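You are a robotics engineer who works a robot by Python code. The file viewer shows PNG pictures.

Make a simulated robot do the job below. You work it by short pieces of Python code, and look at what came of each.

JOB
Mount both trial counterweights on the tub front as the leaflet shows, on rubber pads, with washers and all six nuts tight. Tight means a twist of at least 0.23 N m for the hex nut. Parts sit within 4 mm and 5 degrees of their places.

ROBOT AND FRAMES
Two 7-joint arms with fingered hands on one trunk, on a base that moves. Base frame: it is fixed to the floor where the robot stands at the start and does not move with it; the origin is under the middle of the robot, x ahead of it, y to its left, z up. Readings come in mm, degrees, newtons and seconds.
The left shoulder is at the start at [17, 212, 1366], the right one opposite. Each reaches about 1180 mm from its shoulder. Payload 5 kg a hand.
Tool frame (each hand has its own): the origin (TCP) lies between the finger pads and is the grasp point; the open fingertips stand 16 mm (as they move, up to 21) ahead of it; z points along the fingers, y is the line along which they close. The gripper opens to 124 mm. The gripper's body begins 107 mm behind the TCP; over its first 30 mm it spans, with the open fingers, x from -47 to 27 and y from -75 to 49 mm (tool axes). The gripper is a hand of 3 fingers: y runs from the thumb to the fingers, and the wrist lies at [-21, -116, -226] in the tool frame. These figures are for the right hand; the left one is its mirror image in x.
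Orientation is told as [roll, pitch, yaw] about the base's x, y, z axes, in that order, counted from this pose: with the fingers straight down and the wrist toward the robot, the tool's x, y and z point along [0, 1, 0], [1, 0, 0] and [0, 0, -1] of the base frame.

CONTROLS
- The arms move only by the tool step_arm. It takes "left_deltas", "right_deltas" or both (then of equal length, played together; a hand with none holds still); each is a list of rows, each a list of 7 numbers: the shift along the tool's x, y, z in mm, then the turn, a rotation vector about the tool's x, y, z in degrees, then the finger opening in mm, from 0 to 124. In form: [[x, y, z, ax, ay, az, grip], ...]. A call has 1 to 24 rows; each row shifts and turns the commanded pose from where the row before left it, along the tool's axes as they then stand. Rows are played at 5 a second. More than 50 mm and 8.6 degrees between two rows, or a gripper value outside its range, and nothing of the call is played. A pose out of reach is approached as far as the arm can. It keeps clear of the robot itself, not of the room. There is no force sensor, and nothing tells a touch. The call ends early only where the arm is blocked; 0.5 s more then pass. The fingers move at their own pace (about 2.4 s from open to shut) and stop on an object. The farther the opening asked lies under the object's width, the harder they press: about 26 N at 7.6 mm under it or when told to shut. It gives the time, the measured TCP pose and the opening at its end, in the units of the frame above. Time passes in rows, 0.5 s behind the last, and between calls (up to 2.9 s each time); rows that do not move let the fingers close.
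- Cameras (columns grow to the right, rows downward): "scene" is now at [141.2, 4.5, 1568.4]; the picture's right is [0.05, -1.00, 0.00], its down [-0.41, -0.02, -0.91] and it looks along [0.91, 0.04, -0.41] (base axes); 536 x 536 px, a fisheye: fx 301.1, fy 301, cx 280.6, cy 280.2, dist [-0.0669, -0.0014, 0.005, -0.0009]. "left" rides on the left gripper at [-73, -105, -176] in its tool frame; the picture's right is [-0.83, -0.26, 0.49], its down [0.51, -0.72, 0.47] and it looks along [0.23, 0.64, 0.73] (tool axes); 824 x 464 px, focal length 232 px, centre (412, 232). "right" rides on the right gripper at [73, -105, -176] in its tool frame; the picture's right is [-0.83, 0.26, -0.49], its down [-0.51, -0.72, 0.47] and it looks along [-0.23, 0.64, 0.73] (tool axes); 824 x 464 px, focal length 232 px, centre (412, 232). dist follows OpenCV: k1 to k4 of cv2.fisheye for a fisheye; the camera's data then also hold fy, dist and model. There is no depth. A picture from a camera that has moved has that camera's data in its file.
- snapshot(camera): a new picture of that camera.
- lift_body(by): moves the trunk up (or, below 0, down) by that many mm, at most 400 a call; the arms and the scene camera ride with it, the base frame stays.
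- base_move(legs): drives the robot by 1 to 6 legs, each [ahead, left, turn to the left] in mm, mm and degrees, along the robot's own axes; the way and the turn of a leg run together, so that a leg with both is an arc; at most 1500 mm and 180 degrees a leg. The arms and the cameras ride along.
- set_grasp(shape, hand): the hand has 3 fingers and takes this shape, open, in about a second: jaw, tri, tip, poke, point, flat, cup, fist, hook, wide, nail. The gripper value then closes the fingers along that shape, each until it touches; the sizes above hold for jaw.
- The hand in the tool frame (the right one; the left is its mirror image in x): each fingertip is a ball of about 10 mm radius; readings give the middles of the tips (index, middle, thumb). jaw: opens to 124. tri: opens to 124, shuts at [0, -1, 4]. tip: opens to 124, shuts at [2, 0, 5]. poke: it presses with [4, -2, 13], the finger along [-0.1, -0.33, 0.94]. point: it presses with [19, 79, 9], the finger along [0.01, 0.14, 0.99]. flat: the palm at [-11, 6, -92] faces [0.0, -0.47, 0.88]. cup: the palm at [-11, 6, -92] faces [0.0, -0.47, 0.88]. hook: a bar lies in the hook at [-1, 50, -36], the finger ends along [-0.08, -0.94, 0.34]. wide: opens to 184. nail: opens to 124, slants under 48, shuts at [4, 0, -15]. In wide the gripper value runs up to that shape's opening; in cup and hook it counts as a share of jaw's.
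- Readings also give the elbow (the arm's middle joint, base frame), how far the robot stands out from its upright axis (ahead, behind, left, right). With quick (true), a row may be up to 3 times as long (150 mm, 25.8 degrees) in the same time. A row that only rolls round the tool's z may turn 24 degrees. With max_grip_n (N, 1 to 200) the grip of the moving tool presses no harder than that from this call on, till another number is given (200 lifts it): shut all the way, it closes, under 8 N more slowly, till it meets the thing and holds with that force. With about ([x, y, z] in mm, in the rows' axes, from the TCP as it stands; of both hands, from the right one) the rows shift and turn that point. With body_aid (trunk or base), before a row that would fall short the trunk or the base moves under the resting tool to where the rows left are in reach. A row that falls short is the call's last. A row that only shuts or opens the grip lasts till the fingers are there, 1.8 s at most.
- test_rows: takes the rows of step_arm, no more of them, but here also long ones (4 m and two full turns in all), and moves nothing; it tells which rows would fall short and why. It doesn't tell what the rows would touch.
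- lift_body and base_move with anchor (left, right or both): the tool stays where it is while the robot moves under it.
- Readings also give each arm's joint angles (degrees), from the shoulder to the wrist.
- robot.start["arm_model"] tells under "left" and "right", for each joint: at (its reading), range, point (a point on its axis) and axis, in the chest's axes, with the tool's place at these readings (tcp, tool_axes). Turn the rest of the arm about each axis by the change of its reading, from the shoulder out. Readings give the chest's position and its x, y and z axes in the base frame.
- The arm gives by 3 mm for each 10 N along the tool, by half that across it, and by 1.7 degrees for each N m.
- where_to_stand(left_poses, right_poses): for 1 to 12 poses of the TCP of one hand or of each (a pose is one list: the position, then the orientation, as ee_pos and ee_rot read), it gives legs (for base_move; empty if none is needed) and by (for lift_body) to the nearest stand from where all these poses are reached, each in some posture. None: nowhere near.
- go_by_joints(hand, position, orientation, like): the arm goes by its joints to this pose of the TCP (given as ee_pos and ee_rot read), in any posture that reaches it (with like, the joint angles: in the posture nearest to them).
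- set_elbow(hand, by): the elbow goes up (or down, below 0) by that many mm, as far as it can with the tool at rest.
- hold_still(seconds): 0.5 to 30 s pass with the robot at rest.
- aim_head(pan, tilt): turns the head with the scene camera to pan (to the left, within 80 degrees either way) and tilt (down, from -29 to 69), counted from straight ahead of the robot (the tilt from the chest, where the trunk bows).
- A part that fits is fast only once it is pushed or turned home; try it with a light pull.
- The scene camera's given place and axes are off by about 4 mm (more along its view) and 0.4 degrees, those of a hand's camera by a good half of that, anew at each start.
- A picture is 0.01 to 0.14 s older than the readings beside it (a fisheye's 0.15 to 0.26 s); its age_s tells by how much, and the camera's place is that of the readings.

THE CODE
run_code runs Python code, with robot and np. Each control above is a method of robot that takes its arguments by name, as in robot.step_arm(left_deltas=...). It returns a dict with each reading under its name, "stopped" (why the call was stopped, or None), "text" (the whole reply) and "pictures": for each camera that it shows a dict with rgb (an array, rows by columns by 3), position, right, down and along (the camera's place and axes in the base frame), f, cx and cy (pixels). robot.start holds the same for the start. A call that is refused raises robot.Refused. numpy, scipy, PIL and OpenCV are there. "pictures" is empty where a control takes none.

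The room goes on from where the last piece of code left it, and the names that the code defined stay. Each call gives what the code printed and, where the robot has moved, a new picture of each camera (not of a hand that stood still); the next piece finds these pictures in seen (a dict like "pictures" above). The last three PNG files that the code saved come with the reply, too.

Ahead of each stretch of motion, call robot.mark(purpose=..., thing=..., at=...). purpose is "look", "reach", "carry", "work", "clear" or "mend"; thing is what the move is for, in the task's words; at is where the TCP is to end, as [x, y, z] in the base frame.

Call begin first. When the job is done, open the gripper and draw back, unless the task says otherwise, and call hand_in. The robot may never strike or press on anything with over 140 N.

Request:
begin()

```text
The code runs in /workdir/runs/start0.
t: 0.0
left_ee_pos: [614.0, 268.6, 1036.3]
left_ee_rot: [0.0, 0.0, 0.1]
left_grip_width: 123.5
left_shape: jaw
left_fingertips: [[-9.1, 71.4, 3.3], [15.5, 71.0, 4.9], [0.2, -72.4, 2.3]]
left_joint angles: [32.3, 39.9, -16.2, 123.6, 31.6, -93.5, 32.3]
left_elbow: [187.0, 508.7, 1030.5]
right_ee_pos: [733.7, -362.8, 1045.6]
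right_ee_rot: [0.1, 0.0, 0.0]
right_grip_width: 123.6
right_shape: jaw
right_fingertips: [[9.1, 70.8, 3.7], [-16.4, 72.5, 4.9], [0.8, -72.2, 1.8]]
right_joint angles: [40.2, 30.4, -5.3, 102.6, 29.2, -91.3, 10.9]
right_elbow: [256.1, -449.1, 1024.2]
trunk travel left (down, up): [-549.0, 14.0]
robot x, y, heading: [1.5, 1.0, 0.2]
stands out: [828.0, 260.0, 605.0, 535.0]
chest position: [-2.3, 0.9, 1369.1]
chest axes: [[0.984, 0.0, -0.1782], [0.0, 1.0, 0.0], [0.1782, 0.0, 0.984]]
head pan, tilt: [2.7, 23.9]
at 0 s; pictures: scene, right, left
```

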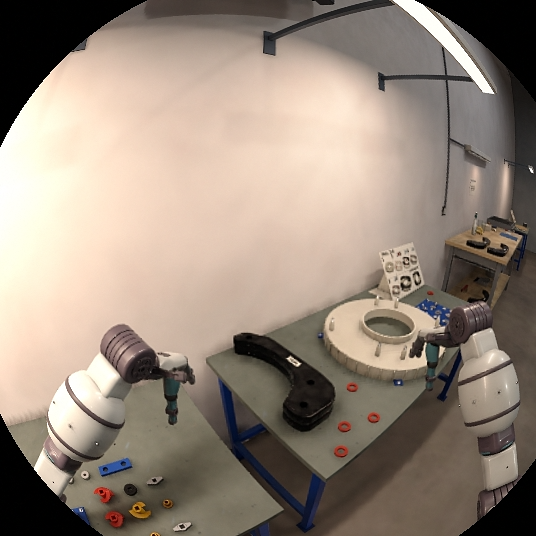

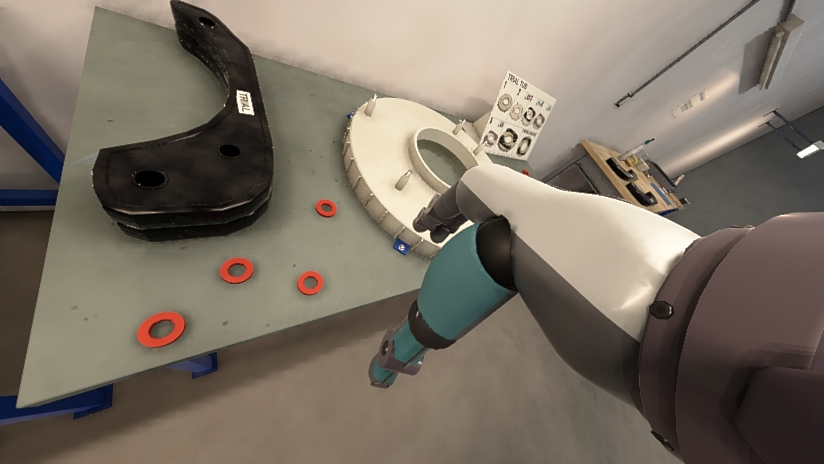

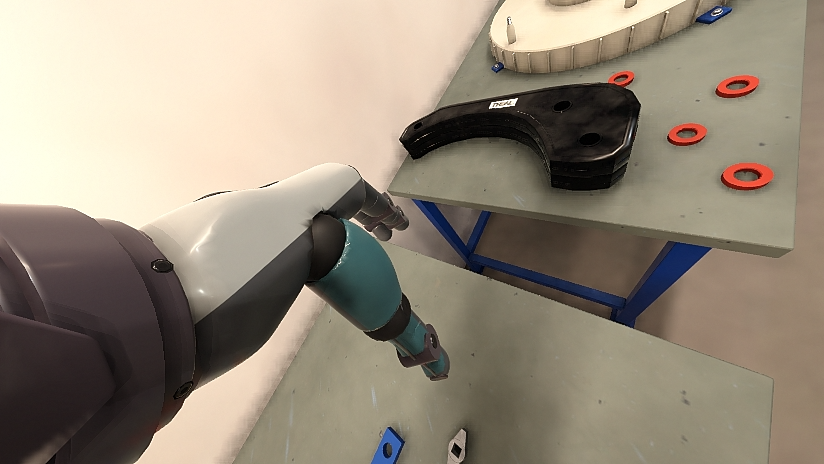

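```python
import numpy as np, cv2, os, json
from PIL import Image
print(robot.start.keys())
print(robot.start['text'])
print(robot.start['arm_model'])
for k,p in robot.start['pictures'].items():
    print(k,{a:(b if a!='rgb' else b.shape) for a,b in p.items()})
print(os.getcwd(), os.listdir('.'))
def crop(img,x0,y0,x1,y1,s,name):
    im=cv2.resize(img[y0:y1,x0:x1],None,fx=s,fy=s,interpolation=cv2.INTER_CUBIC)
    Image.fromarray(im).save(name)
P=robot.start['pictures']
crop(P['right']['rgb'],470,60,570,170,8,'a.png')
crop(P['scene']['rgb'],200,220,500,480,4,'b.png')
crop(P['scene']['rgb'],0,380,300,536,4,'c.png')
print([m for m in dir(robot) if not m.startswith('_')])
```

```text
dict_keys(['stopped', 'text', 't', 'left_ee_pos', 'left_ee_rot', 'left_grip_width', 'left_shape', 'left_fingertips', 'left_joint angles', 'left_elbow', 'right_ee_pos', 'right_ee_rot', 'right_grip_width', 'right_shape', 'right_fingertips', 'right_joint angles', 'right_elbow', 'trunk travel left (down, up)', 'robot x, y, heading', 'stands out', 'chest position', 'chest axes', 'head pan, tilt', 'pictures', 'arm_model'])
t: 0.0
left_ee_pos: [614.0, 268.6, 1036.3]
left_ee_rot: [0.0, 0.0, 0.1]
left_grip_width: 123.5
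left_shape: jaw
left_fingertips: [[-9.1, 71.4, 3.3], [15.5, 71.0, 4.9], [0.2, -72.4, 2.3]]
left_joint angles: [32.3, 39.9, -16.2, 123.6, 31.6, -93.5, 32.3]
left_elbow: [187.0, 508.7, 1030.5]
right_ee_pos: [733.7, -362.8, 1045.6]
right_ee_rot: [0.1, 0.0, 0.0]
right_grip_width: 123.6
right_shape: jaw
right_fingertips: [[9.1, 70.8, 3.7], [-16.4, 72.5, 4.9], [0.8, -72.2, 1.8]]
right_joint angles: [40.2, 30.4, -5.3, 102.6, 29.2, -91.3, 10.9]
right_elbow: [256.1, -449.1, 1024.2]
trunk travel left (down, up): [-549.0, 14.0]
robot x, y, heading: [1.5, 1.0, 0.2]
stands out: [828.0, 260.0, 605.0, 535.0]
chest position: [-2.3, 0.9, 1369.1]
chest axes: [[0.984, 0.0, -0.1782], [0.0, 1.0, 0.0], [0.1782, 0.0, 0.984]]
head pan, tilt: [2.7, 23.9]
{'left': {'at': [32.32, 39.92, -16.2, 123.62, 31.64, -93.46, 32.32], 'range': [[-66.0, 170.0], [-23.0, 147.0], [-147.0, 147.0], [2.0, 144.0], [-164.0, 164.0], [-115.0, 115.0], [-172.0, 172.0]], 'point': [[20.0, 127.9, 0.0], [20.0, 211.7, 0.0], [78.8, 303.8, -93.0], [248.7, 511.1, -297.0], [353.7, 450.6, -215.9], [512.4, 290.4, -17.6], [552.8, 290.4, -54.9]], 'axis': [[0.0, -1.0, 0.0], [0.845, 0.0, 0.5347], [-0.4101, -0.6418, 0.6481], [0.0938, -0.7364, -0.67], [-0.5284, 0.5335, -0.6604], [-0.3628, -0.8452, -0.3925], [-0.7343, -0.0001, 0.6788]], 'slides': [False, False, False, False, False, False, False], 'tcp': [666.4, 269.1, -218.9], 'tool_axes': [[-0.0002, 1.0, -0.0001], [0.984, 0.0002, 0.1779], [0.1779, -0.0001, -0.984]]}, 'right': {'at': [40.21, 30.38, -5.3, 102.59, 29.25, -91.28, 10.86], 'range': [[-66.0, 170.0], [-23.0, 147.0], [-147.0, 147.0], [2.0, 144.0], [-164.0, 164.0], [-115.0, 115.0], [-172.0, 172.0]], 'point': [[20.0, -128.0, 0.0], [20.0, -211.7, 0.0], [99.9, -284.3, -94.6], [314.8, -450.8, -293.4], [432.4, -441.3, -207.7], [627.7,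 -384.9, 13.3], [668.1, -384.9, -24.0]], 'axis': [[0.0, -1.0, 0.0], [-0.7637, 0.0, -0.6456], [0.557, -0.5057, -0.6588], [-0.2545, -0.859, 0.4442], [0.6502, 0.188, 0.7361], [0.1277, -0.9822, 0.1381], [0.7342, 0.0, -0.6789]], 'slides': [False, False, False, False, False, False, False], 'tcp': [781.7, -363.5, -188.0], 'tool_axes': [[0.0002, 1.0, 0.0002], [0.9841, -0.0002, 0.1778], [0.1778, 0.0002, -0.9841]]}}
scene {'position': array([ 141.2,    4.5, 1568.4]), 'right': array([ 0.0478, -0.9989,  0.    ]), 'down': array([-0.405 , -0.0194, -0.9141]), 'along': array([ 0.9131,  0.0437, -0.4055]), 'f': 301.1, 'cx': 280.6, 'cy': 280.2, 'fy': 301.0, 'dist': array([-0.0669, -0.0014,  0.005 , -0.0009]), 'model': 'fisheye', 'age_s': 0.176, 'rgb': (536, 536, 3)}
right {'position': array([ 627.5, -289.9, 1220.8]), 'right': array([ 0.2624, -0.8297,  0.4928]), 'down': array([-0.7206, -0.5081, -0.4717]), 'along': array([ 0.6417, -0.2313, -0.7312]), 'f': 232.0, 'cx': 412.0, 'cy': 232.0, 'age_s': 0.056, 'rgb': (464, 824, 3)}
left {'position': array([ 509. ,  196.1, 1211.2]), 'right': array([-0.2615, -0.8305, -0.4919]), 'down': array([-0.7217,  0.5067, -0.4717]), 'along': array([ 0.6409,  0.2315, -0.7318]), 'f': 232.0, 'cx': 412.0, 'cy': 232.0, 'age_s': 0.04, 'rgb': (464, 824, 3)}
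/workdir/runs/start0 ['now.json', '.link', '.new', '.mark', '.shown', 'printed.txt', 'pics']
['Refused', 'start']
at 0 s; pictures: a.png, b.png, c.png
```

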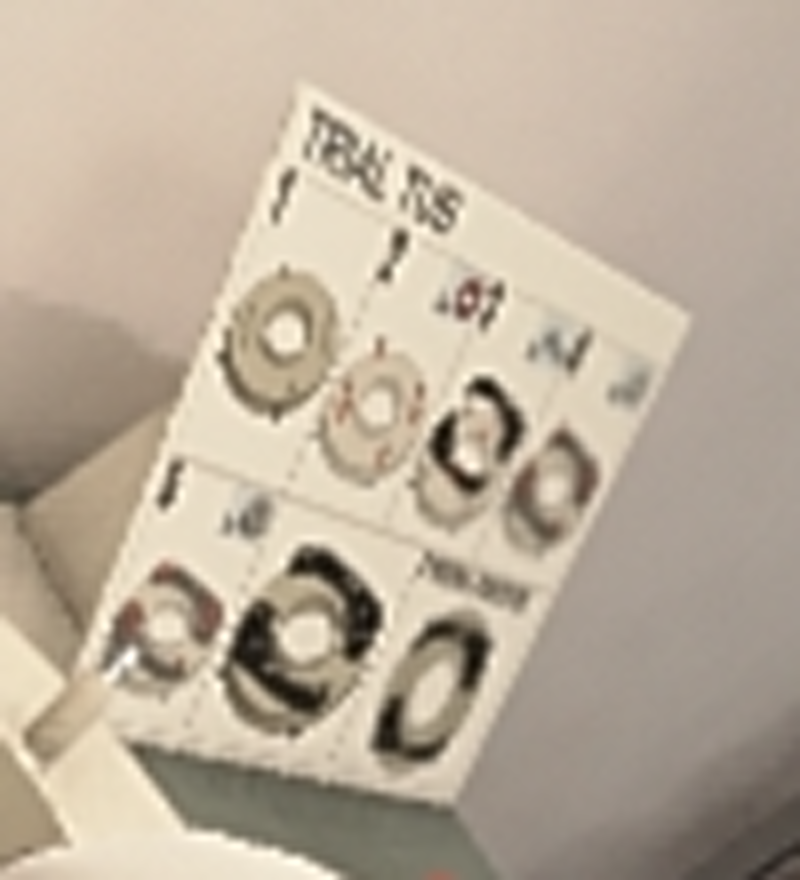

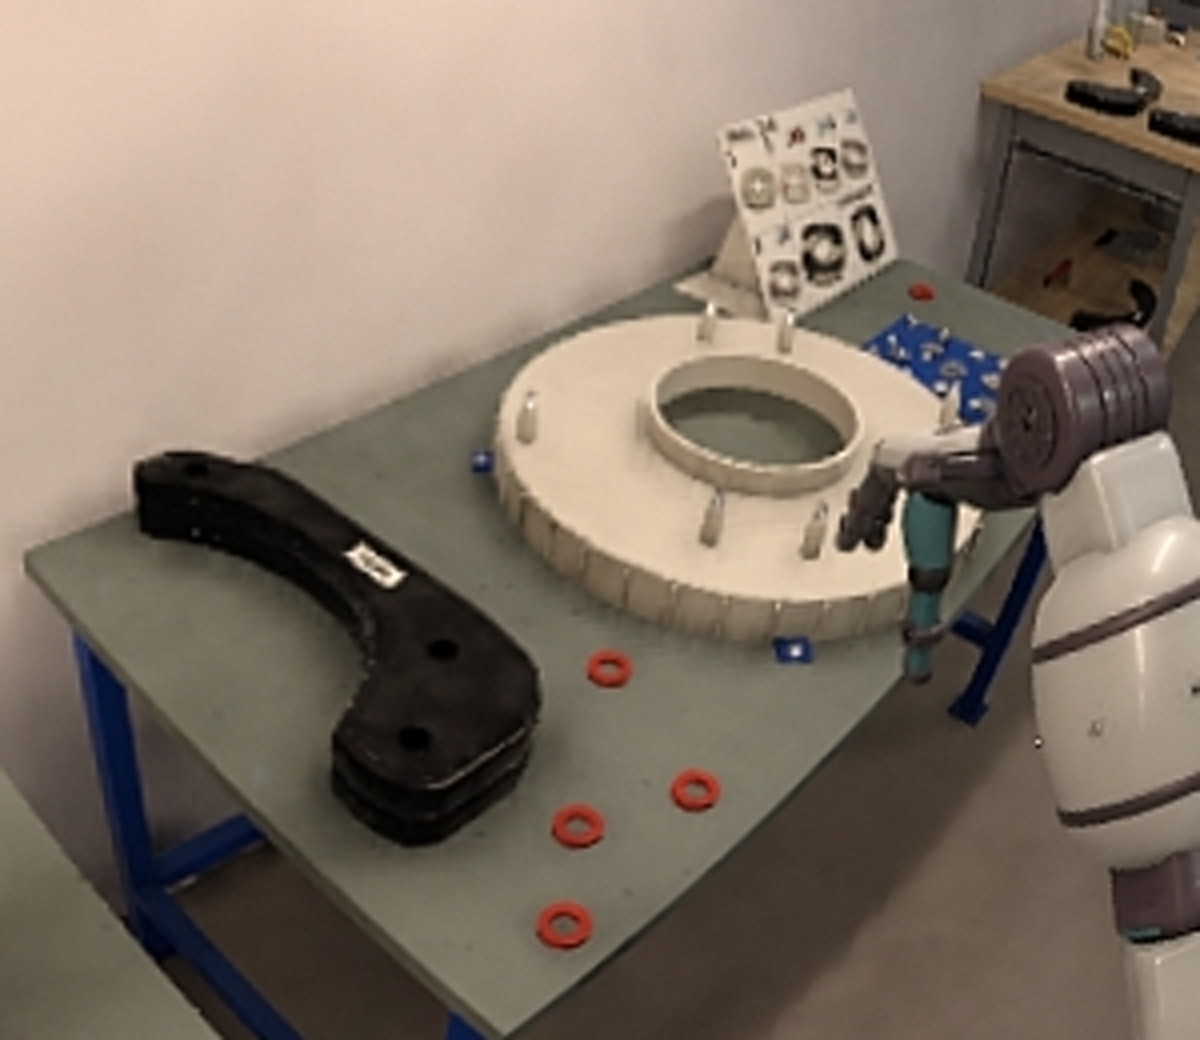

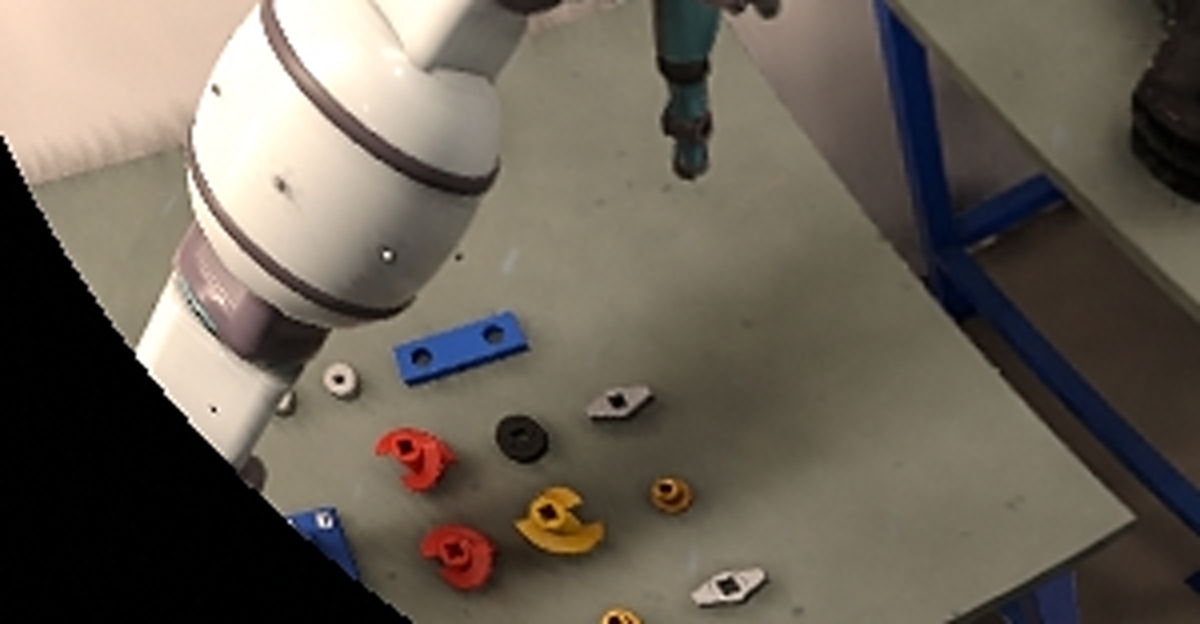

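```python
from scipy.spatial.transform import Rotation as Rot
from scipy.optimize import least_squares
np.set_printoptions(precision=1,suppress=True,linewidth=160)
def ray(p,u,v):
    if p.get('model')=='fisheye':
        x=(u-p['cx'])/p['f']; y=(v-p['cy'])/p['fy']; rd=np.hypot(x,y); k=p['dist']; th=rd
        for _ in range(20):
            f=th*(1+k[0]*th**2+k[1]*th**4+k[2]*th**6+k[3]*th**8)-rd
            df=1+3*k[0]*th**2+5*k[1]*th**4+7*k[2]*th**6+9*k[3]*th**8
            th-=f/df
        s=np.sin(th)/max(rd,1e-9); d=np.array([x*s,y*s,np.cos(th)])
    else:
        d=np.array([(u-p['cx'])/p['f'],(v-p['cy'])/p['f'],1.])
    w=d[0]*np.array(p['right'])+d[1]*np.array(p['down'])+d[2]*np.array(p['along'])
    return w/np.linalg.norm(w)
def proj(p,X):
    X=np.asarray(X,float); d=X-p['position']
    c=np.stack([d@p['right'],d@p['down'],d@p['along']],-1)
    if p.get('model')=='fisheye':
        r=np.hypot(c[...,0],c[...,1]); th=np.arctan2(r,c[...,2]); k=p['dist']
        rd=th*(1+k[0]*th**2+k[1]*th**4+k[2]*th**6+k[3]*th**8)
        return np.stack([p['cx']+p['f']*rd*c[...,0]/np.maximum(r,1e-9),p['cy']+p['fy']*rd*c[...,1]/np.maximum(r,1e-9)],-1)
    return np.stack([p['cx']+p['f']*c[...,0]/c[...,2],p['cy']+p['f']*c[...,1]/c[...,2]],-1)
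def onz(p,u,v,z):
    d=ray(p,u,v); o=np.array(p['position']); return o+d*(z-o[2])/d[2]
def tri(obs):
    A=np.zeros((3,3)); b=np.zeros(3)
    for p,u,v in obs:
        d=ray(p,u,v); M=np.eye(3)-np.outer(d,d); A+=M; b+=M@p['position']
    X=np.linalg.solve(A,b)
    return X,[np.round(proj(p,X)-[u,v],1) for p,u,v in obs]
S,R_,L_=P['scene'],P['right'],P['left']
def sc(x,y): return (200+(x+.5)/4-.5,220+(y+.5)/4-.5)
pts={'pad1':[(S,*sc(565,925)),(R_,161,329),(L_,747,175)],
'pad2':[(S,*sc(578,826)),(R_,236,270),(L_,687,133)],
'pad3':[(S,*sc(695,790)),(R_,310,282),(L_,738,85)],
'pad4':[(S,*sc(608,667)),(R_,326,208),(L_,621,78)],
'corner_fl':[(S,*sc(505,1035)),(R_,18,405),(L_,793,249)],
'corner_bl':[(S,*sc(25,552)),(R_,96,7),(L_,388,190)],
'hole1':[(S,*sc(414,738)),(R_,150,179),(L_,590,139)],
'hole2':[(S,*sc(442,649)),(R_,229,151),(L_,562,105)],
'hole3':[(S,*sc(194,467)),(R_,206,21),(L_,418,125)],
'clamp':[(S,*sc(793,650)),(R_,401,246),(L_,716,12)],
'studtip':[(S,*sc(530,392)),(R_,375,95),(L_,509,17)],
}
for k,o in pts.items(): print(k,*tri(o))
```

```text
pad1 [ 646.6 -154.1  784.9] [array([ 0.1, -0.5]), array([ 1.3, -1.9]), array([2.7, 2. ])]
pad2 [ 749.2 -173.3  785.4] [array([ 0.1, -0.4]), array([ 0.6, -1.3]), array([1.8, 1.5])]
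pad3 [ 783.2 -279.6  784.2] [array([ 0.1, -0.5]), array([ 0.2, -0.7]), array([1.3, 1.3])]
pad4 [ 942.1 -223.5  785.5] [array([ 0.4, -0. ]), array([ 0. , -1.3]), array([0.6, 1. ])]
corner_fl [ 549.6 -105.2  776.3] [array([ 0.2, -0.7]), array([ 1.9, -1.3]), array([2.2, 2.6])]
corner_bl [1089.3  362.2  780.1] [array([0.6, 0.9]), array([ 0. , -1.3]), array([-0.8,  0. ])]
hole1 [786.  -36.1 858.9] [array([0.3, 0. ]), array([ 0.1, -1.6]), array([0.6, 0.9])]
hole2 [890.  -60.9 860.4] [array([0.3, 0.2]), array([ 0.1, -2. ]), array([0.5, 1. ])]
hole3 [1148.1  183.   862.7] [array([0.8, 0.7]), array([-0.1, -1.9]), array([-0.7,  0.6])]
clamp [ 954.2 -413.3  785.8] [array([ 0.1, -0.6]), array([ 0. , -0.5]), array([1. , 1.3])]
studtip [1254.2 -166.7  899.4] [array([0.3, 0.4]), array([ 0.4, -1.2]), array([-0.1,  0.6])]
at 0 s; pictures: none, as the robot has not moved
```

```python
zt=780
O=np.array([549.6,-105.2]); 
a=np.arctan2(467,539); print(np.degrees(a))
def T(X):
    d=np.array(X[:2])-O; return np.array([d@[np.cos(a),np.sin(a)], d@[-np.sin(a),np.cos(a)]])
for n,(u,v) in {'near corner':(283.5,509.3),'near far':(187,385),'near front':(240,535),'far right':sc(895,258),'right edge':sc(1075,330),'front edge':sc(1035,520),'front edge2':sc(800,775),'pad5':sc(921,292),'mat':sc(908,316),'mat2':sc(865,348),'leaf1':sc(772,318),'leaf2':sc(897,262)}.items():
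    X=onz(S,u,v,zt); print(n,X,T(X))
print('robot',T([0,0]))
print(tri([(S,283.5,509.3),(L_,773,377)]))
def ortho(p,z,x0,x1,y0,y1,res,ang=0,org=(0,0)):
    xs=np.arange(x1,x0,-res); ys=np.arange(y1,y0,-res)
    Xg,Yg=np.meshgrid(xs,ys,indexing='ij')
    W=np.stack([org[0]+Xg*np.cos(ang)-Yg*np.sin(ang),org[1]+Xg*np.sin(ang)+Yg*np.cos(ang),np.full_like(Xg,z,dtype=float)],-1)
    uv=proj(p,W).astype(np.float32)
    if p.get('model')!='fisheye':
        uv[((W-p['position'])@p['along'])<=0]=-10
    return cv2.remap(p['rgb'],uv[...,0],uv[...,1],cv2.INTER_CUBIC)
Image.fromarray(ortho(S,zt,-400,1000,-1600,700,2,a,O)).save('a.png')
```

```text
40.906288309155975
near corner [437.2  11.  780. ] [ -8.9 161.5]
near far [915.6 398.6 780. ] [606.5 141. ]
near front [340.6 115.7 780. ] [-13.3 303.8]
far right [1896.9 -897.1  780. ] [  499.7 -1480.8]
right edge [ 1624.8 -1141.7   780. ] [  133.9 -1487.5]
front edge [1138.7 -799.3  780. ] [  -9.3 -910.3]
front edge2 [ 790.5 -380.5  780. ] [   1.8 -365.8]
pad5 [1763.4 -892.2  780. ] [  402.1 -1389.6]
mat [1677.7 -830.5  780. ] [  377.7 -1286.9]
mat2 [1575.8 -713.6  780. ] [  377.2 -1131.8]
leaf1 [1670.5 -590.7  780. ] [  529.3 -1100.9]
leaf2 [1880.3 -894.3  780. ] [  489.  -1467.8]
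robot [-346.5  439.4]
(array([450.9,   8.4, 751.1]), [array([ 1.1, -0.8]), array([-0.8,  3.5])])
at 0 s; pictures: a.png
```

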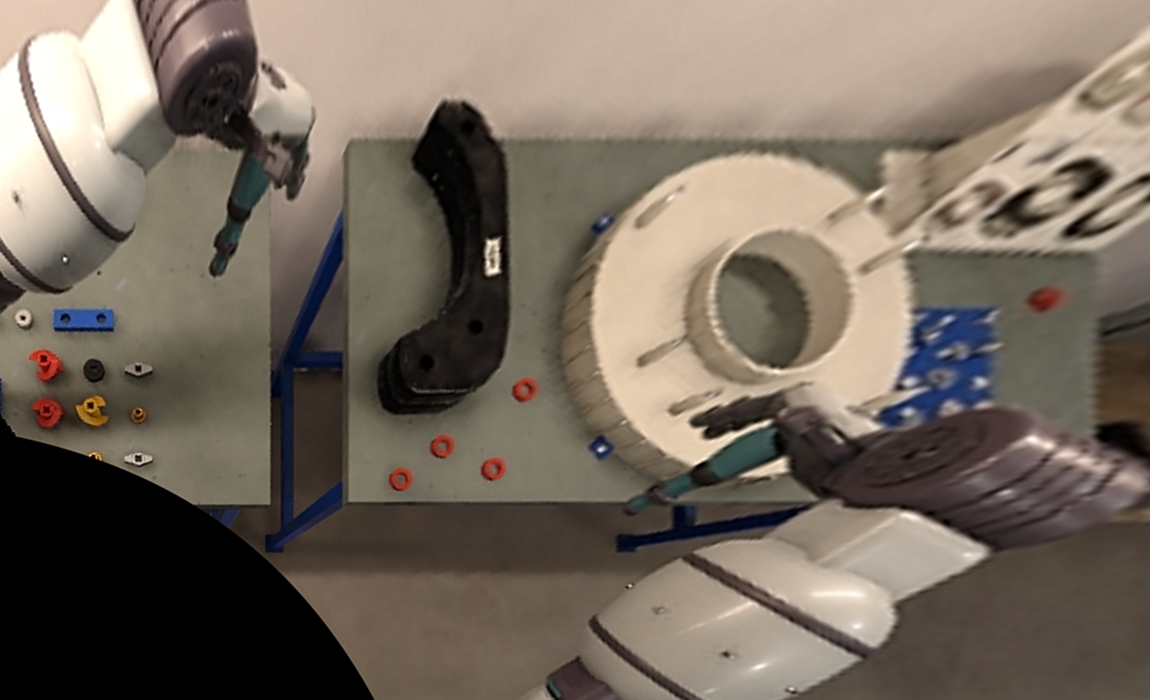

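```python
robot.mark(purpose="look",thing="floor in front of the table with the tub front",at=[733.7,-362.8,1045.6])
r=robot.aim_head(pan=-55,tilt=45)
print(r['text'])
```

```text
t: 1.7
left_ee_pos: [613.9, 268.6, 1036.3]
left_ee_rot: [0.0, 0.0, 0.1]
left_grip_width: 123.5
left_shape: jaw
left_fingertips: [[-9.1, 71.4, 3.3], [15.5, 71.0, 4.9], [0.2, -72.4, 2.3]]
left_joint angles: [32.3, 39.9, -16.2, 123.6, 31.6, -93.5, 32.3]
left_elbow: [187.0, 508.7, 1030.5]
right_ee_pos: [733.7, -362.8, 1045.6]
right_ee_rot: [0.1, 0.0, 0.0]
right_grip_width: 123.8
right_shape: jaw
right_fingertips: [[9.1, 70.8, 3.7], [-16.4, 72.5, 4.9], [0.8, -72.2, 1.8]]
right_joint angles: [40.2, 30.4, -5.3, 102.6, 29.2, -91.3, 10.9]
right_elbow: [256.1, -449.1, 1024.2]
trunk travel left (down, up): [-549.0, 14.0]
robot x, y, heading: [1.5, 1.0, 0.2]
stands out: [828.0, 260.0, 605.0, 535.0]
chest position: [-2.3, 0.9, 1369.1]
chest axes: [[0.984, 0.0, -0.1782], [0.0, 1.0, 0.0], [0.1782, 0.0, 0.984]]
head pan, tilt: [-54.9, 45.0]
at 2 s; pictures: scene
```

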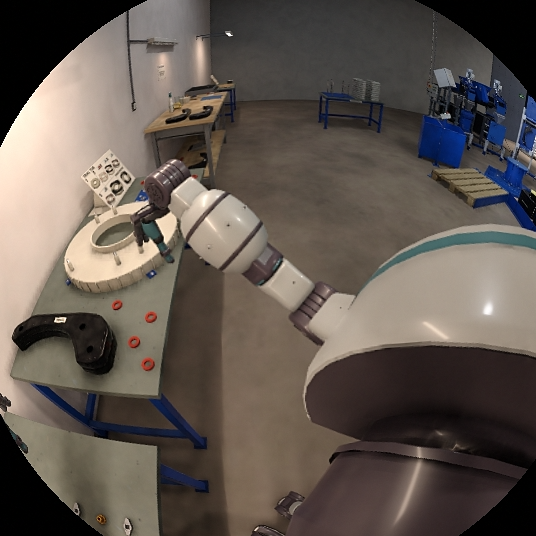

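```python
S2=seen['scene']
for uv in [(203,443),(203,487)]: X=onz(S2,*uv,0); print(T(X))
def Tinv(t): return O+np.array([t[0]*np.cos(a)-t[1]*np.sin(a), t[0]*np.sin(a)+t[1]*np.cos(a)])
goal=Tinv([-370,-730]); th=a-np.radians(0.2)
d=goal-np.array([1.5,1.0]); h0=np.radians(0.2)
c,s=np.cos(-h0-th/2),np.sin(-h0-th/2)
leg=np.array([c*d[0]-s*d[1], s*d[0]+c*d[1]])/(np.sin(th/2)/(th/2))
print(goal,leg,np.degrees(th))
e=goal+np.array([733*np.cos(a)+363*np.sin(a),733*np.sin(a)-363*np.cos(a)])
robot.mark(purpose="reach",thing="stand in front of the tub front",at=[float(e[0]),float(e[1]),1045])
r=robot.base_move(legs=[[float(leg[0]),float(leg[1]),float(np.degrees(th))]])
print(r['text'])
robot.mark(purpose="look",thing="tub front, leaflet and parts",at=list(r['right_ee_pos']))
r=robot.aim_head(pan=0,tilt=48)
print(r['text'])
```

```text
[ 47.6 -54.4]
[ 55.7 202. ]
[ 748.  -899.2] [  391.1 -1128.6] 40.70628830915597
t: 12.1
left_ee_pos: [1039.8, -314.4, 1035.8]
left_ee_rot: [0.0, 0.1, 41.5]
left_grip_width: 123.5
left_shape: jaw
left_fingertips: [[-9.1, 71.4, 3.3], [15.5, 71.0, 4.9], [0.2, -72.4, 2.3]]
left_joint angles: [32.3, 39.9, -16.2, 123.6, 31.6, -93.5, 32.3]
left_elbow: [561.6, -414.6, 1034.2]
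right_ee_pos: [1548.6, -709.3, 1046.4]
right_ee_rot: [0.0, -0.1, 41.5]
right_grip_width: 123.8
right_shape: jaw
right_fingertips: [[9.1, 70.8, 3.7], [-16.4, 72.5, 4.9], [0.8, -72.2, 1.8]]
right_joint angles: [40.2, 30.4, -5.3, 102.6, 29.3, -91.3, 10.9]
right_elbow: [1248.3, -1092.9, 1024.1]
trunk travel left (down, up): [-549.0, 14.0]
robot x, y, heading: [757.6, -926.7, 42.1]
stands out: [828.0, 260.0, 606.0, 535.0]
chest position: [757.5, -926.2, 1370.2]
chest axes: [[0.7366, 0.6524, -0.1783], [-0.6631, 0.7485, -0.0004], [0.1332, 0.1186, 0.984]]
head pan, tilt: [-54.9, 45.0]
cut short: leg 1
t: 13.8
left_ee_pos: [1040.1, -314.9, 1036.0]
left_ee_rot: [0.0, 0.1, 41.5]
left_grip_width: 123.5
left_shape: jaw
left_fingertips: [[-9.1, 71.4, 3.3], [15.5, 71.0, 4.9], [0.2, -72.4, 2.3]]
left_joint angles: [32.3, 39.9, -16.2, 123.6, 31.6, -93.5, 32.3]
left_elbow: [561.6, -414.6, 1034.2]
right_ee_pos: [1549.8, -710.7, 1046.5]
right_ee_rot: [0.0, -0.1, 41.5]
right_grip_width: 123.8
right_shape: jaw
right_fingertips: [[9.1, 70.8, 3.7], [-16.4, 72.5, 4.9], [0.8, -72.2, 1.8]]
right_joint angles: [40.2, 30.4, -5.3, 102.6, 29.2, -91.3, 10.9]
right_elbow: [1248.3, -1092.9, 1024.1]
trunk travel left (down, up): [-549.0, 14.0]
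robot x, y, heading: [757.7, -926.8, 42.1]
stands out: [828.0, 260.0, 605.0, 535.0]
chest position: [756.6, -926.3, 1370.1]
chest axes: [[0.7366, 0.6525, -0.1782], [-0.6631, 0.7485, 0.0], [0.1334, 0.1182, 0.984]]
head pan, tilt: [-0.1, 48.0]
at 14 s; pictures: scene, right, left
```

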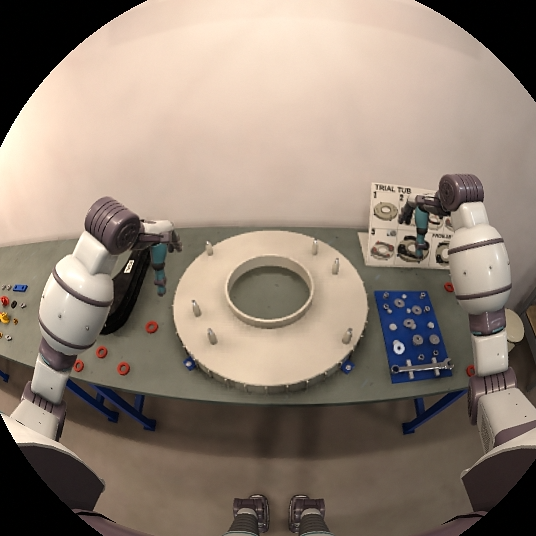

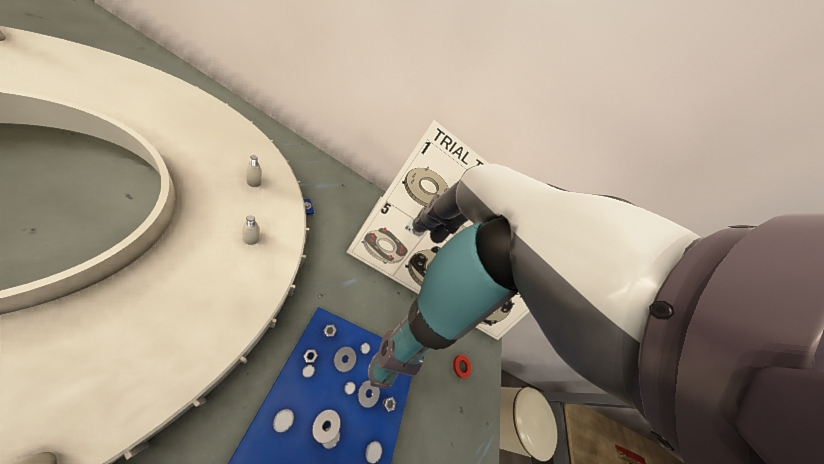

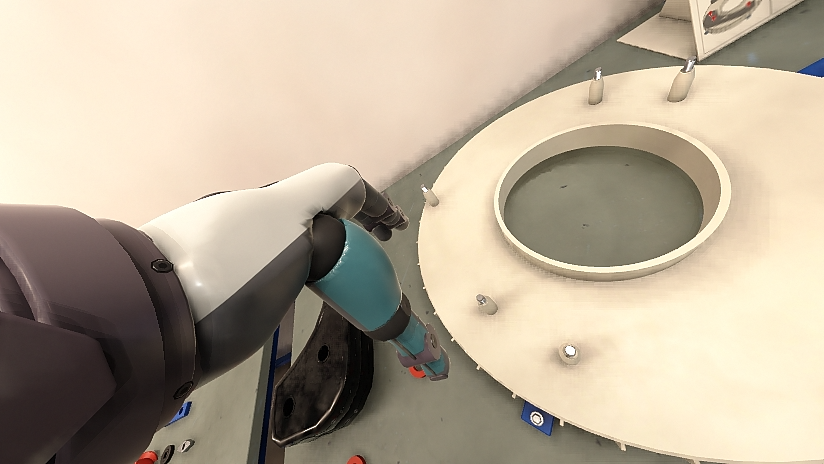

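```python
P3=dict(seen); S3,R3,L3=seen['scene'],seen['right'],seen['left']
crop(S3['rgb'],350,170,500,400,6,'a.png')
crop(R3['rgb'],220,280,500,464,5,'b.png')
crop(R3['rgb'],335,110,545,345,5,'c.png')
```

```text
at 14 s; pictures: a.png, b.png, c.png
```

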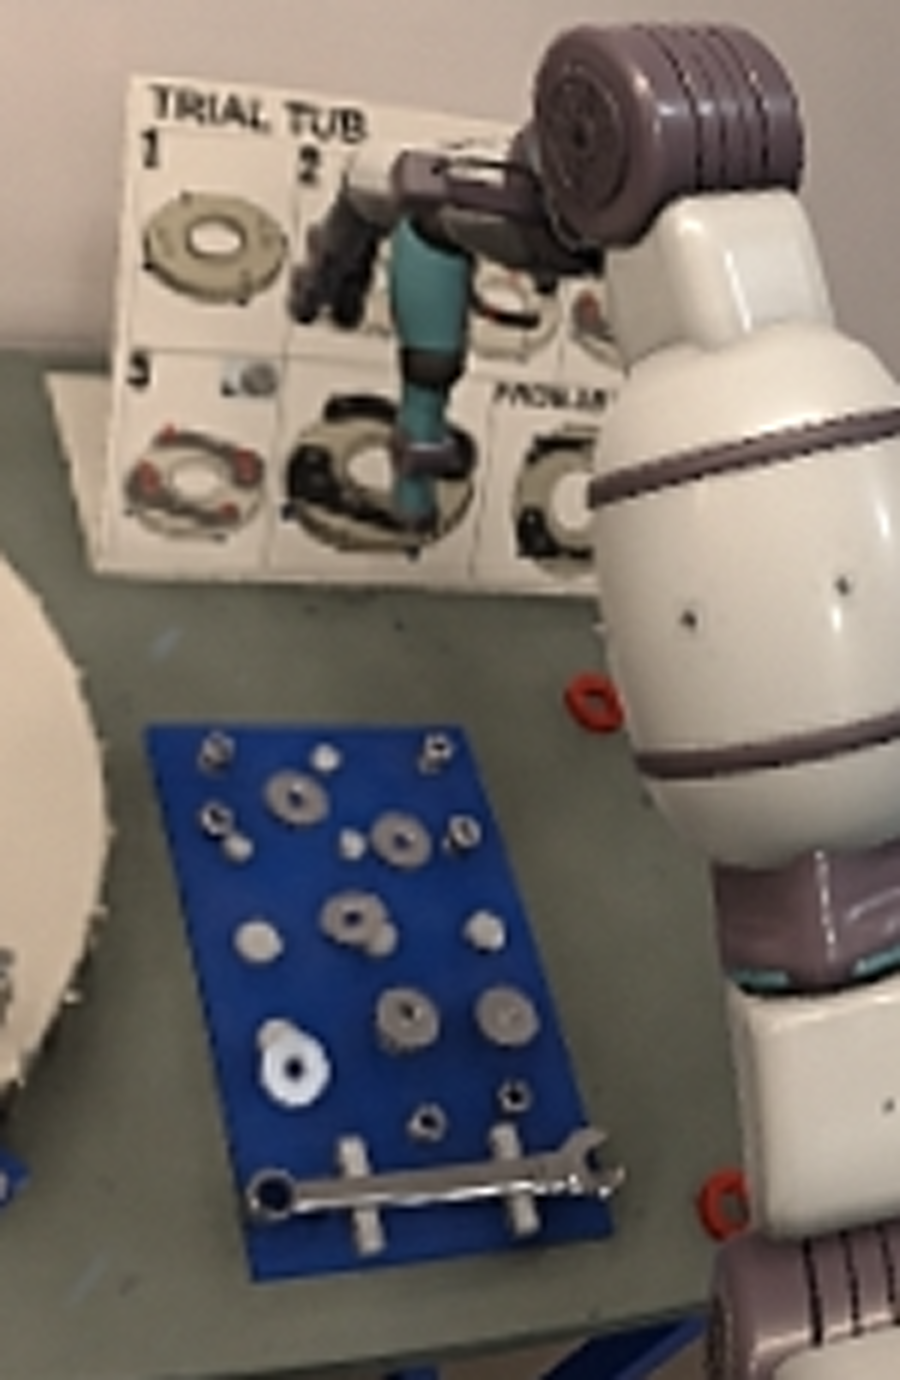

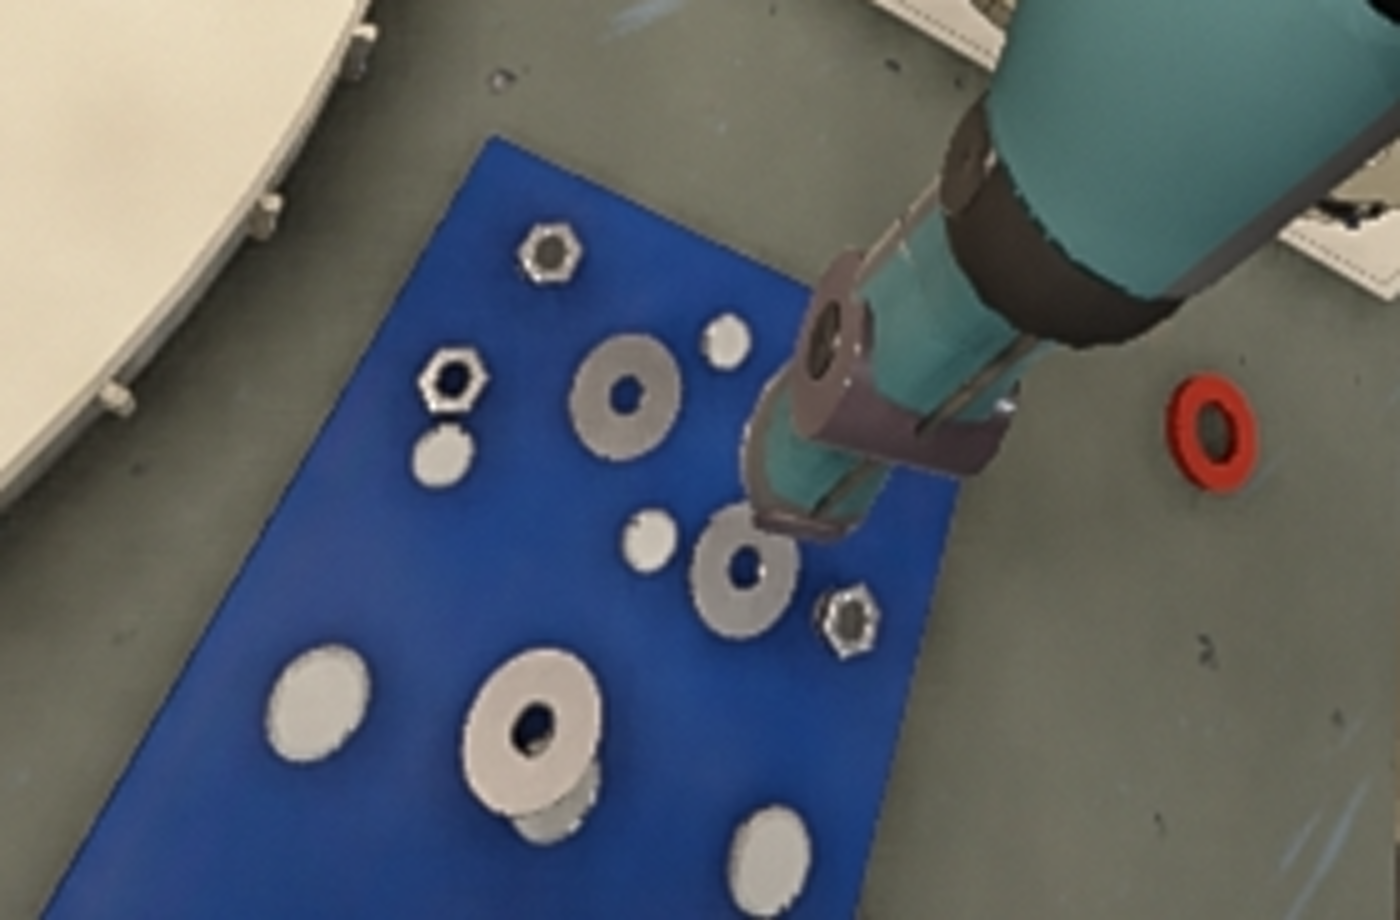

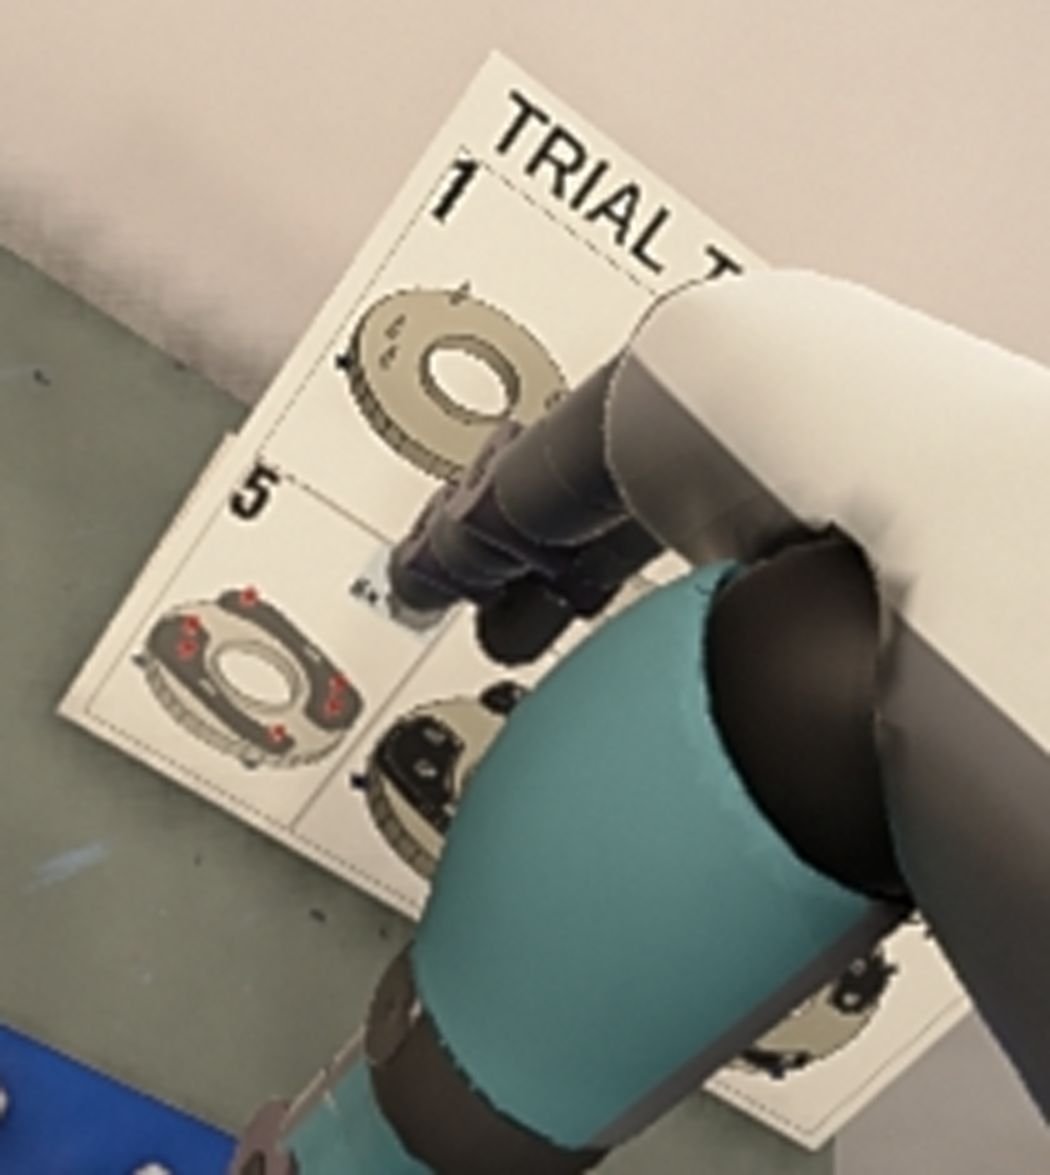

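```python
A=np.radians(41.0); RW=Rot.from_euler('z',A).as_matrix(); OW=np.array([549.6,-105.2,0])
def toW(X): return (np.asarray(X,float)-OW)@RW
def toB(X): return np.asarray(X,float)@RW.T+OW
def camW(p):
    q=dict(p); q['position']=toW(p['position'])
    for k in ('right','down','along'): q[k]=np.asarray(p[k])@RW
    return q
R0=np.array([[0,1,0],[1,0,0],[0,0,-1.]]).T
def rpy2R(r): return Rot.from_euler('xyz',r,degrees=True).as_matrix()@R0
def R2rpy(R): return Rot.from_matrix(R@R0.T).as_euler('xyz',degrees=True)
def poseW(r,h): return toW(r[h+'_ee_pos']), RW.T@rpy2R(r[h+'_ee_rot'])
def zoom(p,cx,cy,half,s=None,name=None,grid=10,marks=None,hy=None):
    img=p['rgb'] if isinstance(p,dict) else p
    hy=hy or half
    s=s or int(450//half)
    x0,y0=int(round(cx-half)),int(round(cy-hy))
    M=np.array([[s,0,-x0*s+(s-1)/2],[0,s,-y0*s+(s-1)/2]],float)
    im=cv2.warpAffine(img,M,(2*half*s,2*hy*s),flags=cv2.INTER_CUBIC)
    if grid:
        for x in range((x0//grid+1)*grid,x0+2*half,grid):
            X=int((x-x0)*s+(s-1)/2); cv2.line(im,(X,0),(X,8),(0,255,255),1); cv2.putText(im,str(x),(X-12,20),0,0.38,(0,255,255),1)
        for y in range((y0//grid+1)*grid,y0+2*hy,grid):
            Y=int((y-y0)*s+(s-1)/2); cv2.line(im,(0,Y),(8,Y),(0,255,255),1); cv2.putText(im,str(y),(10,Y+4),0,0.38,(0,255,255),1)
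    if marks is not None:
        for m in np.reshape(marks,(-1,2)):
            cv2.circle(im,(int(round(((m[0]-x0)*s+(s-1)/2)*4)),int(round(((m[1]-y0)*s+(s-1)/2)*4))),5,(0,255,0),-1,cv2.LINE_AA,2)
    if name: Image.fromarray(im).save(name)
    return im
def tile(ims,n,name):
    h=max(i.shape[0] for i in ims); w=max(i.shape[1] for i in ims)
    rows=(len(ims)+n-1)//n; out=np.zeros((rows*h,n*w,3),np.uint8)
    for k,i in enumerate(ims): out[(k//n)*h:(k//n)*h+i.shape[0],(k%n)*w:(k%n)*w+i.shape[1]]=i
    Image.fromarray(out).save(name)
wS1,wR1,wL1,wS2,wS3,wR3,wL3=[camW(p) for p in (S,R_,L_,S2,S3,R3,L3)]
tile([zoom(S3,*c,18,10) for c in [(209,248),(195,308),(211,336),(315,246),(336,266),(347,335)]],3,'a.png')
tile([zoom(L3,*c,30,6) for c in [(429,195),(486,303),(569,352),(597,86),(683,80)]],3,'b.png')
tile([zoom(R3,*c,25,10) for c in [(254,171),(251,230)]],2,'c.png')
print(poseW(r,'left'),poseW(r,'right'),toW(r['chest position']))
```

```text
(array([ 232.6, -480.1, 1036. ]), array([[-0.,  1., -0.],
       [ 1.,  0., -0.],
       [ 0., -0., -1.]])) (array([  357.6, -1113.2,  1046.5]), array([[-0.,  1.,  0.],
       [ 1.,  0.,  0.],
       [-0.,  0., -1.]])) [-382.5 -755.5 1370.1]
at 14 s; pictures: a.png, b.png, c.png
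```

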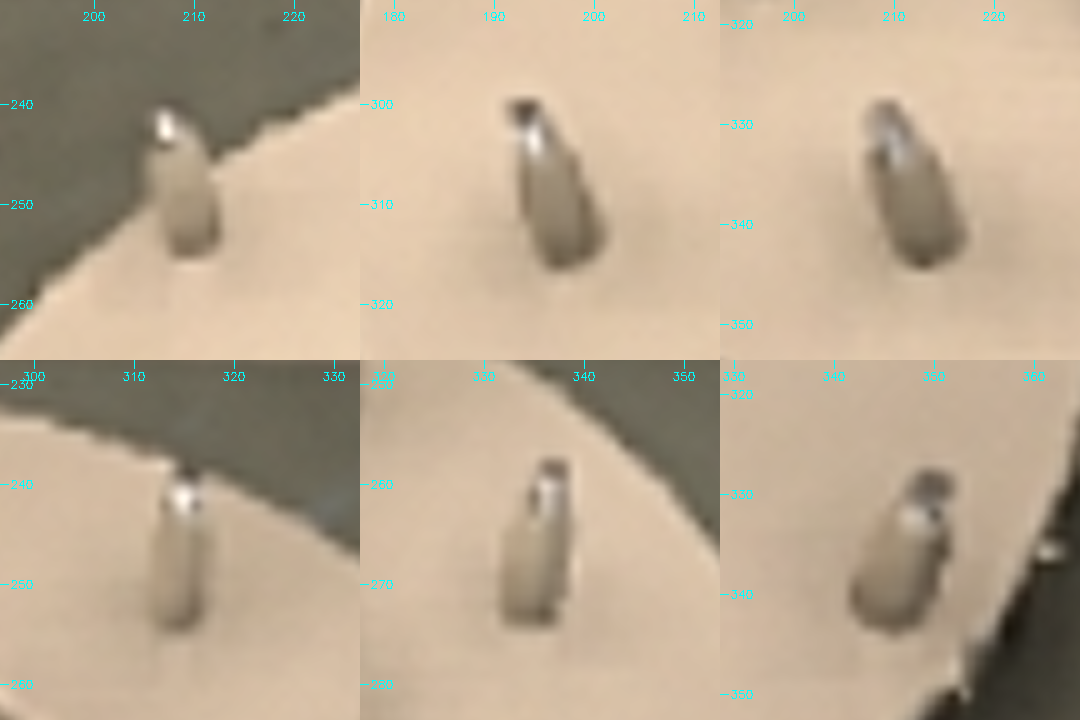

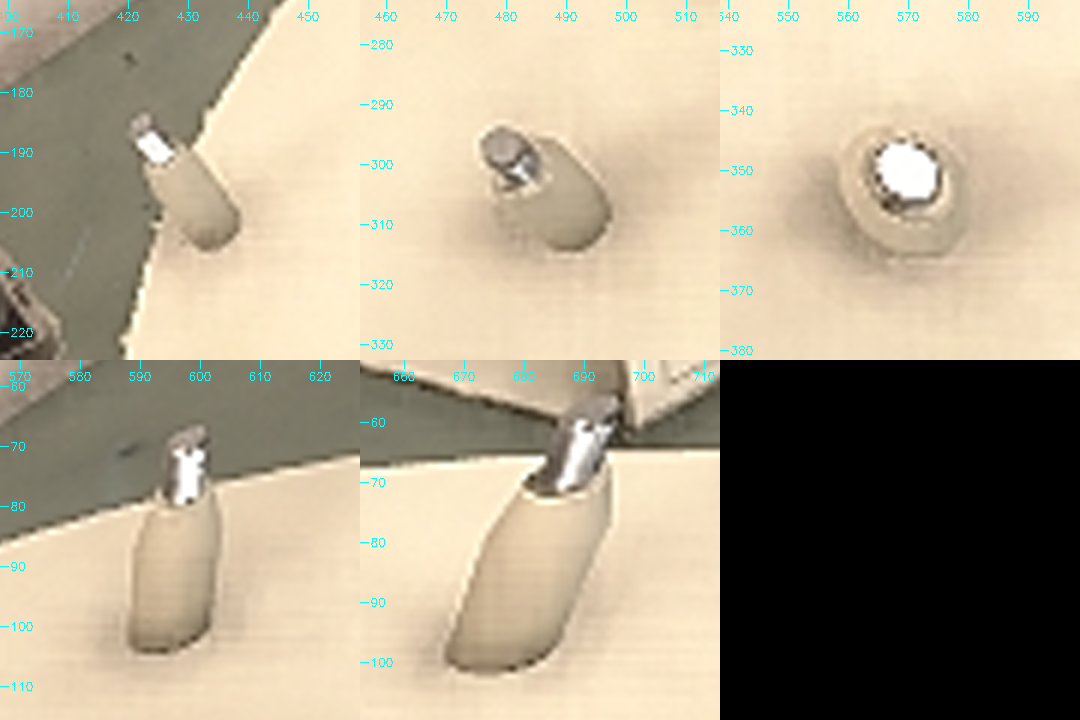

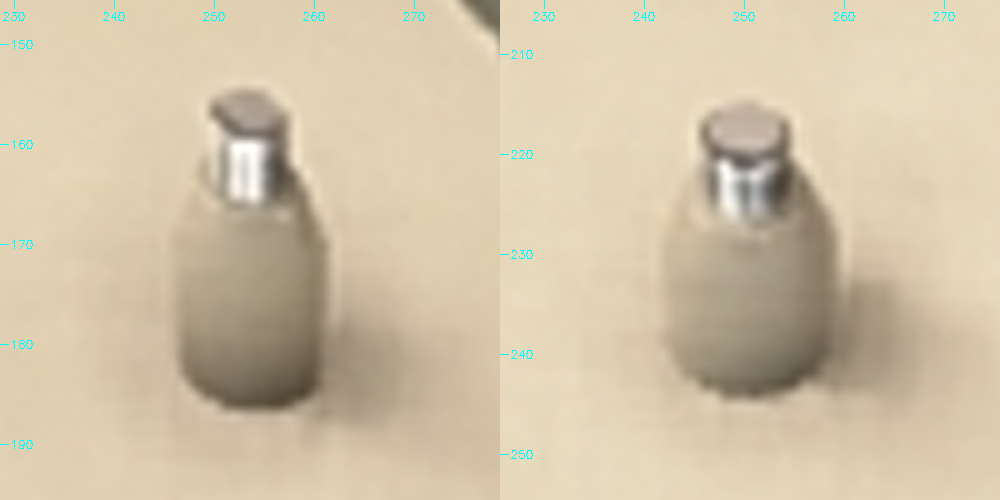

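```python
obs={'BL':[(wS3,207,240.6),(wL3,422.3,185.2),(wR1,375.3,94.5),(wL1,509,17)],
'FL2':[(wS3,193,300.5),(wL3,479.3,296.8)],
'FL1':[(wS3,209,329),(wL3,569.8,350)],
'BR1':[(wS3,315.3,238.9),(wL3,598,68.5),(wR3,253.4,156.6)],
'BR2':[(wS3,336.8,258.5),(wL3,692.3,57.3),(wR3,250.1,217.7)]}
for k,o in obs.items(): print(k,*tri(o))
print('FR',onz(wS3,349.6,329,900))
X=tri([(wL3,594.8,101.3),(wR3,253.8,181),(wS3,314.3,252.8)]);print(X)
X=tri([(wL3,676,98),(wR3,250.7,237.5),(wS3,334.5,272)]);print(X)
for k in pts: print(k,toW(tri(pts[k])[0]))
for uv in [(79,366),(101.5,352),(124,368.5),(152,327),(449,287),(471,371)]: print(onz(wS3,*uv,785))
print(tri([(wS3,449,287),(wR3,462.3,366)]))
Image.fromarray(ortho(wS3,785,-50,800,-1550,50,1.25)).save('a.png')
```

```text
BL [ 490.4 -507.3  901.3] [array([ 0.4, -0.1]), array([0.5, 1.6]), array([-0. , -1.3]), array([ 0., -0.])]
FL2 [ 241.  -511.6  899.7] [array([ 0.6, -0.3]), array([-0.7,  1.1])]
FL1 [ 151.7 -571.5  897.3] [array([ 0.7, -0.4]), array([-1. ,  1.8])]
BR1 [ 498.3 -862.1  900.1] [array([-0.2,  0.1]), array([1.5, 0.9]), array([ 0.9, -1.7])]
BR2 [ 408.3 -922.5  899.7] [array([-0.2, -0.1]), array([2.5, 1.3]), array([ 1.1, -2.1])]
FR [ 151.7 -927.   900. ]
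(array([ 498.7, -862.3,  838.4]), [array([1.4, 0.2]), array([ 1. , -0.6]), array([-0.6, -0. ])])
(array([ 409.2, -922.2,  838.1]), [array([2.4, 0.5]), array([ 1.3, -1.4]), array([-0.5,  0. ])])
pad1 [  41.2 -100.5  784.9]
pad2 [ 106.  -182.4  785.4]
pad3 [  61.9 -284.9  784.2]
pad4 [ 218.7 -346.8  785.5]
corner_fl [  0.   -0.  776.3]
corner_bl [714.   -1.3 780.1]
hole1 [ 223.7 -103.   858.9]
hole2 [ 285.9 -189.9  860.4]
hole3 [ 640.8 -175.1  862.7]
clamp [ 103.3 -498.   785.8]
studtip [ 491.4 -508.7  899.4]
[ 40.6 -98.8 785. ]
[ 106.2 -178.4  785. ]
[  60.9 -284.   785. ]
[ 218.  -345.1  785. ]
[  390.6 -1382.1   785. ]
[   40.5 -1351.8   785. ]
(array([  389.7, -1381.5,   786.2]), [array([ 0.1, -0. ]), array([-0.2, -0.1])])
at 14 s; pictures: a.png
```

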